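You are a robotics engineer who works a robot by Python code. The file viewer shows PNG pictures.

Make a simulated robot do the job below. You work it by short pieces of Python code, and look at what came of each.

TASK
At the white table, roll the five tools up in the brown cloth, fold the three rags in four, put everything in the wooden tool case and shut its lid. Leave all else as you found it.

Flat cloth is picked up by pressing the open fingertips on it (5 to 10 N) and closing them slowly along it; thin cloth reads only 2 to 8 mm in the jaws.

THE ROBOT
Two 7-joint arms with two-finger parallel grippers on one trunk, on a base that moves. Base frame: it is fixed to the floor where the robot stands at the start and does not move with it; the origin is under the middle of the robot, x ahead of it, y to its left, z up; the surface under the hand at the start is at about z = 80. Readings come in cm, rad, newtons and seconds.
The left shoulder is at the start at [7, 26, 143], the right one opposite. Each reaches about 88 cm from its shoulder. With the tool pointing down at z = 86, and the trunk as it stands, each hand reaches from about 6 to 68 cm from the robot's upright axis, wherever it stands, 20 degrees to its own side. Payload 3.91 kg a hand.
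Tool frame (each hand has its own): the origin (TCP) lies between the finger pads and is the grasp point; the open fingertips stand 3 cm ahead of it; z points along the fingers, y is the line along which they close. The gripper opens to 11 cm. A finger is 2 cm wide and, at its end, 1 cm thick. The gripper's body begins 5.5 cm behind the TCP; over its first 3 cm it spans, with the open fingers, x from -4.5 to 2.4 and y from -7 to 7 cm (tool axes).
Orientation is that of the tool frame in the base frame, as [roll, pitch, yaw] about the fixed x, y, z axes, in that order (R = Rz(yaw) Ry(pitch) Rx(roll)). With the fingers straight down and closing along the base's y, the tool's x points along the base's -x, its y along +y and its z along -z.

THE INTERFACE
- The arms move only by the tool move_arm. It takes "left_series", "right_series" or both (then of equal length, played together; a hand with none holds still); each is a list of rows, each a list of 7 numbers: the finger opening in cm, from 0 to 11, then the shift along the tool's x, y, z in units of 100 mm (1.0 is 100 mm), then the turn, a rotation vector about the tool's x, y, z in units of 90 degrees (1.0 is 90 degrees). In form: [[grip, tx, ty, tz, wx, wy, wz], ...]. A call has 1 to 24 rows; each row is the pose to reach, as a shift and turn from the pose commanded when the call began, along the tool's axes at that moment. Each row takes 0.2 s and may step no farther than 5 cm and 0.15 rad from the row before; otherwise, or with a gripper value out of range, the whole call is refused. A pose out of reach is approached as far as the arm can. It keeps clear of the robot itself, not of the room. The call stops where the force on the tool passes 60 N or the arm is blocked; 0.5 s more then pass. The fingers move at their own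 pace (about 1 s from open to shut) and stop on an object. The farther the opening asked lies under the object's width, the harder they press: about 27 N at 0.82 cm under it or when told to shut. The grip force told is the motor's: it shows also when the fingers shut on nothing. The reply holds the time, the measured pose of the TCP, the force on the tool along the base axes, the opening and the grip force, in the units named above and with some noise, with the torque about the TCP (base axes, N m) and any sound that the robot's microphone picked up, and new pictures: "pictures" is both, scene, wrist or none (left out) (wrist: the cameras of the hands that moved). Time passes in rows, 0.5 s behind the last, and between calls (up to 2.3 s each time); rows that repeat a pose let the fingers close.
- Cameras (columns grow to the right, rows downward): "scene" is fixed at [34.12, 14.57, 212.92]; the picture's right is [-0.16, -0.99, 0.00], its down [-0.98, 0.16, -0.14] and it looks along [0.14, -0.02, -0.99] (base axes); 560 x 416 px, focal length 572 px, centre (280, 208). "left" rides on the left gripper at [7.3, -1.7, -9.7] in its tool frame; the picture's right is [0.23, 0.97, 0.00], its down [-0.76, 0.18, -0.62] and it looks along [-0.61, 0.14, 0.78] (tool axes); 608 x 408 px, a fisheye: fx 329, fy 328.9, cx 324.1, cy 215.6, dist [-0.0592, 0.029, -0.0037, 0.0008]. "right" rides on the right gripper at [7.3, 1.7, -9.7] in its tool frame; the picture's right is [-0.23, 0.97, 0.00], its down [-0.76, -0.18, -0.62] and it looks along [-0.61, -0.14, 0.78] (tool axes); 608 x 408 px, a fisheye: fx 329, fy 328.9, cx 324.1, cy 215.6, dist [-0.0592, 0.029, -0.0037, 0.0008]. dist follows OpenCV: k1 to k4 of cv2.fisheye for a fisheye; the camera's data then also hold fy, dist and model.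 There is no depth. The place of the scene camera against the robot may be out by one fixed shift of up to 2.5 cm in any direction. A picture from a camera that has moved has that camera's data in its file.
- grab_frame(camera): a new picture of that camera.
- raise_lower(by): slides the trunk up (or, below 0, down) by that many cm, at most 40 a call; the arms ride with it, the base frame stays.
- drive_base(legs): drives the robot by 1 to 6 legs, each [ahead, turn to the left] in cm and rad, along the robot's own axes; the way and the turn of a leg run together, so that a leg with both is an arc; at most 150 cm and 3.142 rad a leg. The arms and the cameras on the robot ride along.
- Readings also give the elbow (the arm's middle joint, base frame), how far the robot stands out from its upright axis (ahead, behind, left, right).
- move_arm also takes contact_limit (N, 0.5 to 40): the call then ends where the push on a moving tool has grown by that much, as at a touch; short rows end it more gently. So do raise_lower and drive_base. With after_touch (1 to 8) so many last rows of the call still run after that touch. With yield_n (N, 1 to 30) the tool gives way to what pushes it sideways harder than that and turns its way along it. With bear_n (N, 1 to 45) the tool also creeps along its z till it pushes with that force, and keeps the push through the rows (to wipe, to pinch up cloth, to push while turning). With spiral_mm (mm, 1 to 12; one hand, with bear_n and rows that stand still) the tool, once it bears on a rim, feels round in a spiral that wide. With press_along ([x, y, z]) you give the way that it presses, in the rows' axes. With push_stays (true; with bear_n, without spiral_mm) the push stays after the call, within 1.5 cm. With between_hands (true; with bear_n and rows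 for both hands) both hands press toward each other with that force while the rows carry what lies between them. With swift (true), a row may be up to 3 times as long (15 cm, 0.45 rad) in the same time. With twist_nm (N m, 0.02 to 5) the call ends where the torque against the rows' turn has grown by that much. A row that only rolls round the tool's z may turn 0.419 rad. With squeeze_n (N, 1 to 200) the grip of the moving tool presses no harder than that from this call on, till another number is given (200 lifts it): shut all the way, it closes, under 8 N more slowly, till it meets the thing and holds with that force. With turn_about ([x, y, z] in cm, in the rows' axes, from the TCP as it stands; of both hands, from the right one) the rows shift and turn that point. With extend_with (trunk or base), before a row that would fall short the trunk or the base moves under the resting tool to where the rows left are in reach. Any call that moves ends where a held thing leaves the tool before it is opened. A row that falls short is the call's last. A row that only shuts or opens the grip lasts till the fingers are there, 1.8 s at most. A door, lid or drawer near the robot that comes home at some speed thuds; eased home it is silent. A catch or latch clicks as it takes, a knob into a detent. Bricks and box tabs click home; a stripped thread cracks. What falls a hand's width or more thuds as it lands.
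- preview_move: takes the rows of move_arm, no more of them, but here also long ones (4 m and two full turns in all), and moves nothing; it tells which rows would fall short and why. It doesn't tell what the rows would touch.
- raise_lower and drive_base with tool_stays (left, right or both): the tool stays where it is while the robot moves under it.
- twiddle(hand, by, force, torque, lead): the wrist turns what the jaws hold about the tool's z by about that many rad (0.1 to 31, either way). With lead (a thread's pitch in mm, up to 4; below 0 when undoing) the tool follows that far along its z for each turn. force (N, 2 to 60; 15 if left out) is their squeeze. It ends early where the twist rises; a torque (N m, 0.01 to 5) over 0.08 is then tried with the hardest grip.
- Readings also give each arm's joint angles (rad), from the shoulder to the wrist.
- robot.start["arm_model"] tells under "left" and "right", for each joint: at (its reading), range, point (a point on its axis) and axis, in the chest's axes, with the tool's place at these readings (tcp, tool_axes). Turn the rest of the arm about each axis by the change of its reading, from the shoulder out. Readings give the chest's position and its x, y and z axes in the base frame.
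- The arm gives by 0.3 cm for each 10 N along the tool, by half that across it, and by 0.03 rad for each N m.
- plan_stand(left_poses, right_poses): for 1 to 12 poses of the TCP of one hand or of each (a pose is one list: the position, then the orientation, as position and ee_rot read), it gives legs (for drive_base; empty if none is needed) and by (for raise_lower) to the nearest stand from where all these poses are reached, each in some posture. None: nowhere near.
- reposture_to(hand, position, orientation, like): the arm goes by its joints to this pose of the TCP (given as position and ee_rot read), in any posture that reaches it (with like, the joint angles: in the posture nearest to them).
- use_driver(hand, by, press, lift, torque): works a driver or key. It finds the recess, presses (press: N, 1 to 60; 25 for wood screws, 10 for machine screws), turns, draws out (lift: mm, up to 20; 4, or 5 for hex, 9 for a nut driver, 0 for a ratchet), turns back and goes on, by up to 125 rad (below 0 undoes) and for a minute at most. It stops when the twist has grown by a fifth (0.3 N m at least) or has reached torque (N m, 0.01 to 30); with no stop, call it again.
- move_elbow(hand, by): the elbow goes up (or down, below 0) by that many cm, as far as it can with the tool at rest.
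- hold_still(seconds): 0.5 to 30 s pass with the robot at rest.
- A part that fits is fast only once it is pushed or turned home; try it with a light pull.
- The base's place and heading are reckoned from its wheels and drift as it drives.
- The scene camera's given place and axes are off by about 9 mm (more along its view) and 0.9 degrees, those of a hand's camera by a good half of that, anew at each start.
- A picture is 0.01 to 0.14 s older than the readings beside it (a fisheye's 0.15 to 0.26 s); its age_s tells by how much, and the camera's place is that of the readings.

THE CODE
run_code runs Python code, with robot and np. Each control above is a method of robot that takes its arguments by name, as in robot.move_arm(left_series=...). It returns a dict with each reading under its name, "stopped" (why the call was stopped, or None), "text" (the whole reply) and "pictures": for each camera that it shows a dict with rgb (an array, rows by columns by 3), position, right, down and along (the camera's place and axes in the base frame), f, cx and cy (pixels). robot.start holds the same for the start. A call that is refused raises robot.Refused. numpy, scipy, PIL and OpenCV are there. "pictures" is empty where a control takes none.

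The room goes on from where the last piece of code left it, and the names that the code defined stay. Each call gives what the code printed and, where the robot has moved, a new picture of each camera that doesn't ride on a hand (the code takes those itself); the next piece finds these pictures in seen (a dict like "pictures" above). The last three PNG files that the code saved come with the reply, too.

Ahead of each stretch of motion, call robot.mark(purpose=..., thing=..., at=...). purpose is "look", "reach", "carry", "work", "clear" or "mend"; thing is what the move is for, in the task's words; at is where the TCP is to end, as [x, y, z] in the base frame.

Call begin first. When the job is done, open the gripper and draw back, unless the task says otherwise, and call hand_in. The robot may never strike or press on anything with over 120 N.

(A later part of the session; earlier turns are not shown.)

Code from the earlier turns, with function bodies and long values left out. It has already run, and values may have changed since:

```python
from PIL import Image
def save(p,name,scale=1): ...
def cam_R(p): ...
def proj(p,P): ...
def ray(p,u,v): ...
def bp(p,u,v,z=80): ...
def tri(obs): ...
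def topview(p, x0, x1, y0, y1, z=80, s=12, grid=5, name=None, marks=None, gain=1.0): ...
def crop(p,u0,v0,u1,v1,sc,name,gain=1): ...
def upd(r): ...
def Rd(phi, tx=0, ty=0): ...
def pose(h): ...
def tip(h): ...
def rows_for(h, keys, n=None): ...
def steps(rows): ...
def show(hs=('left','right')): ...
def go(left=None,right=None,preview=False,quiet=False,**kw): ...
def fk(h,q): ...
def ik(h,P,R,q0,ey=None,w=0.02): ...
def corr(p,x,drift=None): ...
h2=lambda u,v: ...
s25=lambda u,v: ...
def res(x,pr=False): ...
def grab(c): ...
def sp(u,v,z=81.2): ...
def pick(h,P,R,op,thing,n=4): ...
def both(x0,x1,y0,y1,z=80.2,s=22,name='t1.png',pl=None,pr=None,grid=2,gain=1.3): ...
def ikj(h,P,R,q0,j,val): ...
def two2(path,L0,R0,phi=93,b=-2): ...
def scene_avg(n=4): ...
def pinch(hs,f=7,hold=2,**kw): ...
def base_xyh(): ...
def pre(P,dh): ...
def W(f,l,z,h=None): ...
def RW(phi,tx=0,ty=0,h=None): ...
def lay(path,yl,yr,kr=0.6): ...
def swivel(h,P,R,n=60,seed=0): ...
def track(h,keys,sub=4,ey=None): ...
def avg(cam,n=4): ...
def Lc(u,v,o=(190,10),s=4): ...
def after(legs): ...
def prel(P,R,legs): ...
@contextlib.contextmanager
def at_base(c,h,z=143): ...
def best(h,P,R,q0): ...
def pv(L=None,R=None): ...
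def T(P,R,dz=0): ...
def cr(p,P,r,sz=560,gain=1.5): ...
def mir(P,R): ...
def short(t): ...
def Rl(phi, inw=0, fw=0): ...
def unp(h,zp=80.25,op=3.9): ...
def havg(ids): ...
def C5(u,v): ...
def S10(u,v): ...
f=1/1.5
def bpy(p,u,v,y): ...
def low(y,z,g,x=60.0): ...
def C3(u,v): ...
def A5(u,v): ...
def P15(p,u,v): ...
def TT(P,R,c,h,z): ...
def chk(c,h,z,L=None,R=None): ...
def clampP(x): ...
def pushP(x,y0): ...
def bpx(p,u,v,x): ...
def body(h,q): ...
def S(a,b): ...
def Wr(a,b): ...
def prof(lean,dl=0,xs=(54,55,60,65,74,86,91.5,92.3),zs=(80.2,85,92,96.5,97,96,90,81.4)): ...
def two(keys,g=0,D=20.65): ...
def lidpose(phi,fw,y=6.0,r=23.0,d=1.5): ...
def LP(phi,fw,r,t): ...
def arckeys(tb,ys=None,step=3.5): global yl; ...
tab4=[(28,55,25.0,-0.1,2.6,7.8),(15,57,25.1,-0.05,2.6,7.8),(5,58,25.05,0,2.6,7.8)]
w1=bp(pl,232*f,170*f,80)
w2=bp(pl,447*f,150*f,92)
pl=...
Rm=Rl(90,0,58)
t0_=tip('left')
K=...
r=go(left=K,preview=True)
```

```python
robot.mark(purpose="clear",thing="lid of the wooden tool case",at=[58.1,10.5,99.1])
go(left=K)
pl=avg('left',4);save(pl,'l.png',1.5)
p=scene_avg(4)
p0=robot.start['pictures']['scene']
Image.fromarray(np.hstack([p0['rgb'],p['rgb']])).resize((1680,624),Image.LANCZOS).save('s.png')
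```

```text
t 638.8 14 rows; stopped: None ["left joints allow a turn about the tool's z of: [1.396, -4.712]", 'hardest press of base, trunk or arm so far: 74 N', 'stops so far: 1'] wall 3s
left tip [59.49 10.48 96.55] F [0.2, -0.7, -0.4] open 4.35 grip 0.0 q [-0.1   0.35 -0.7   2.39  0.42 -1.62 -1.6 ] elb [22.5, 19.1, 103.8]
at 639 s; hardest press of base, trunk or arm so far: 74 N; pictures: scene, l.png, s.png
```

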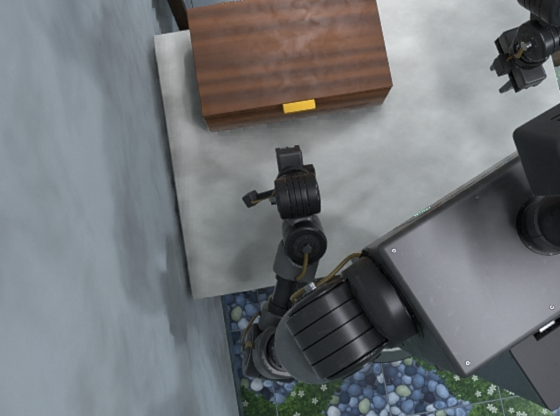

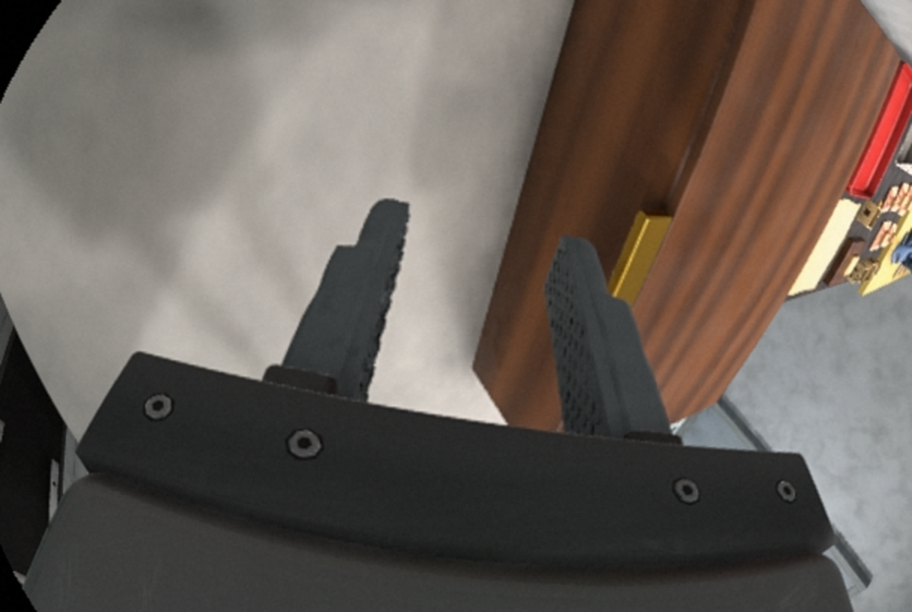

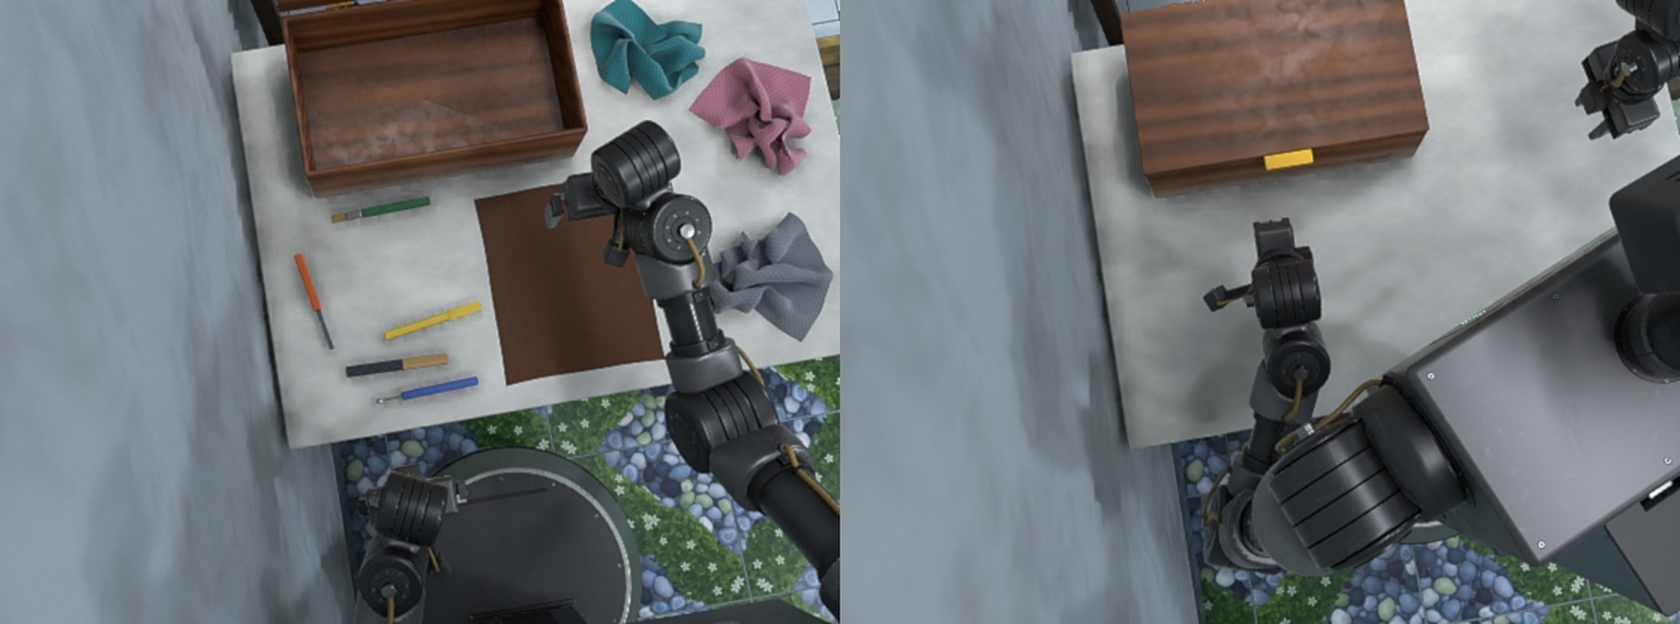

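Request:
hand_in()

```text
Handed in.
```

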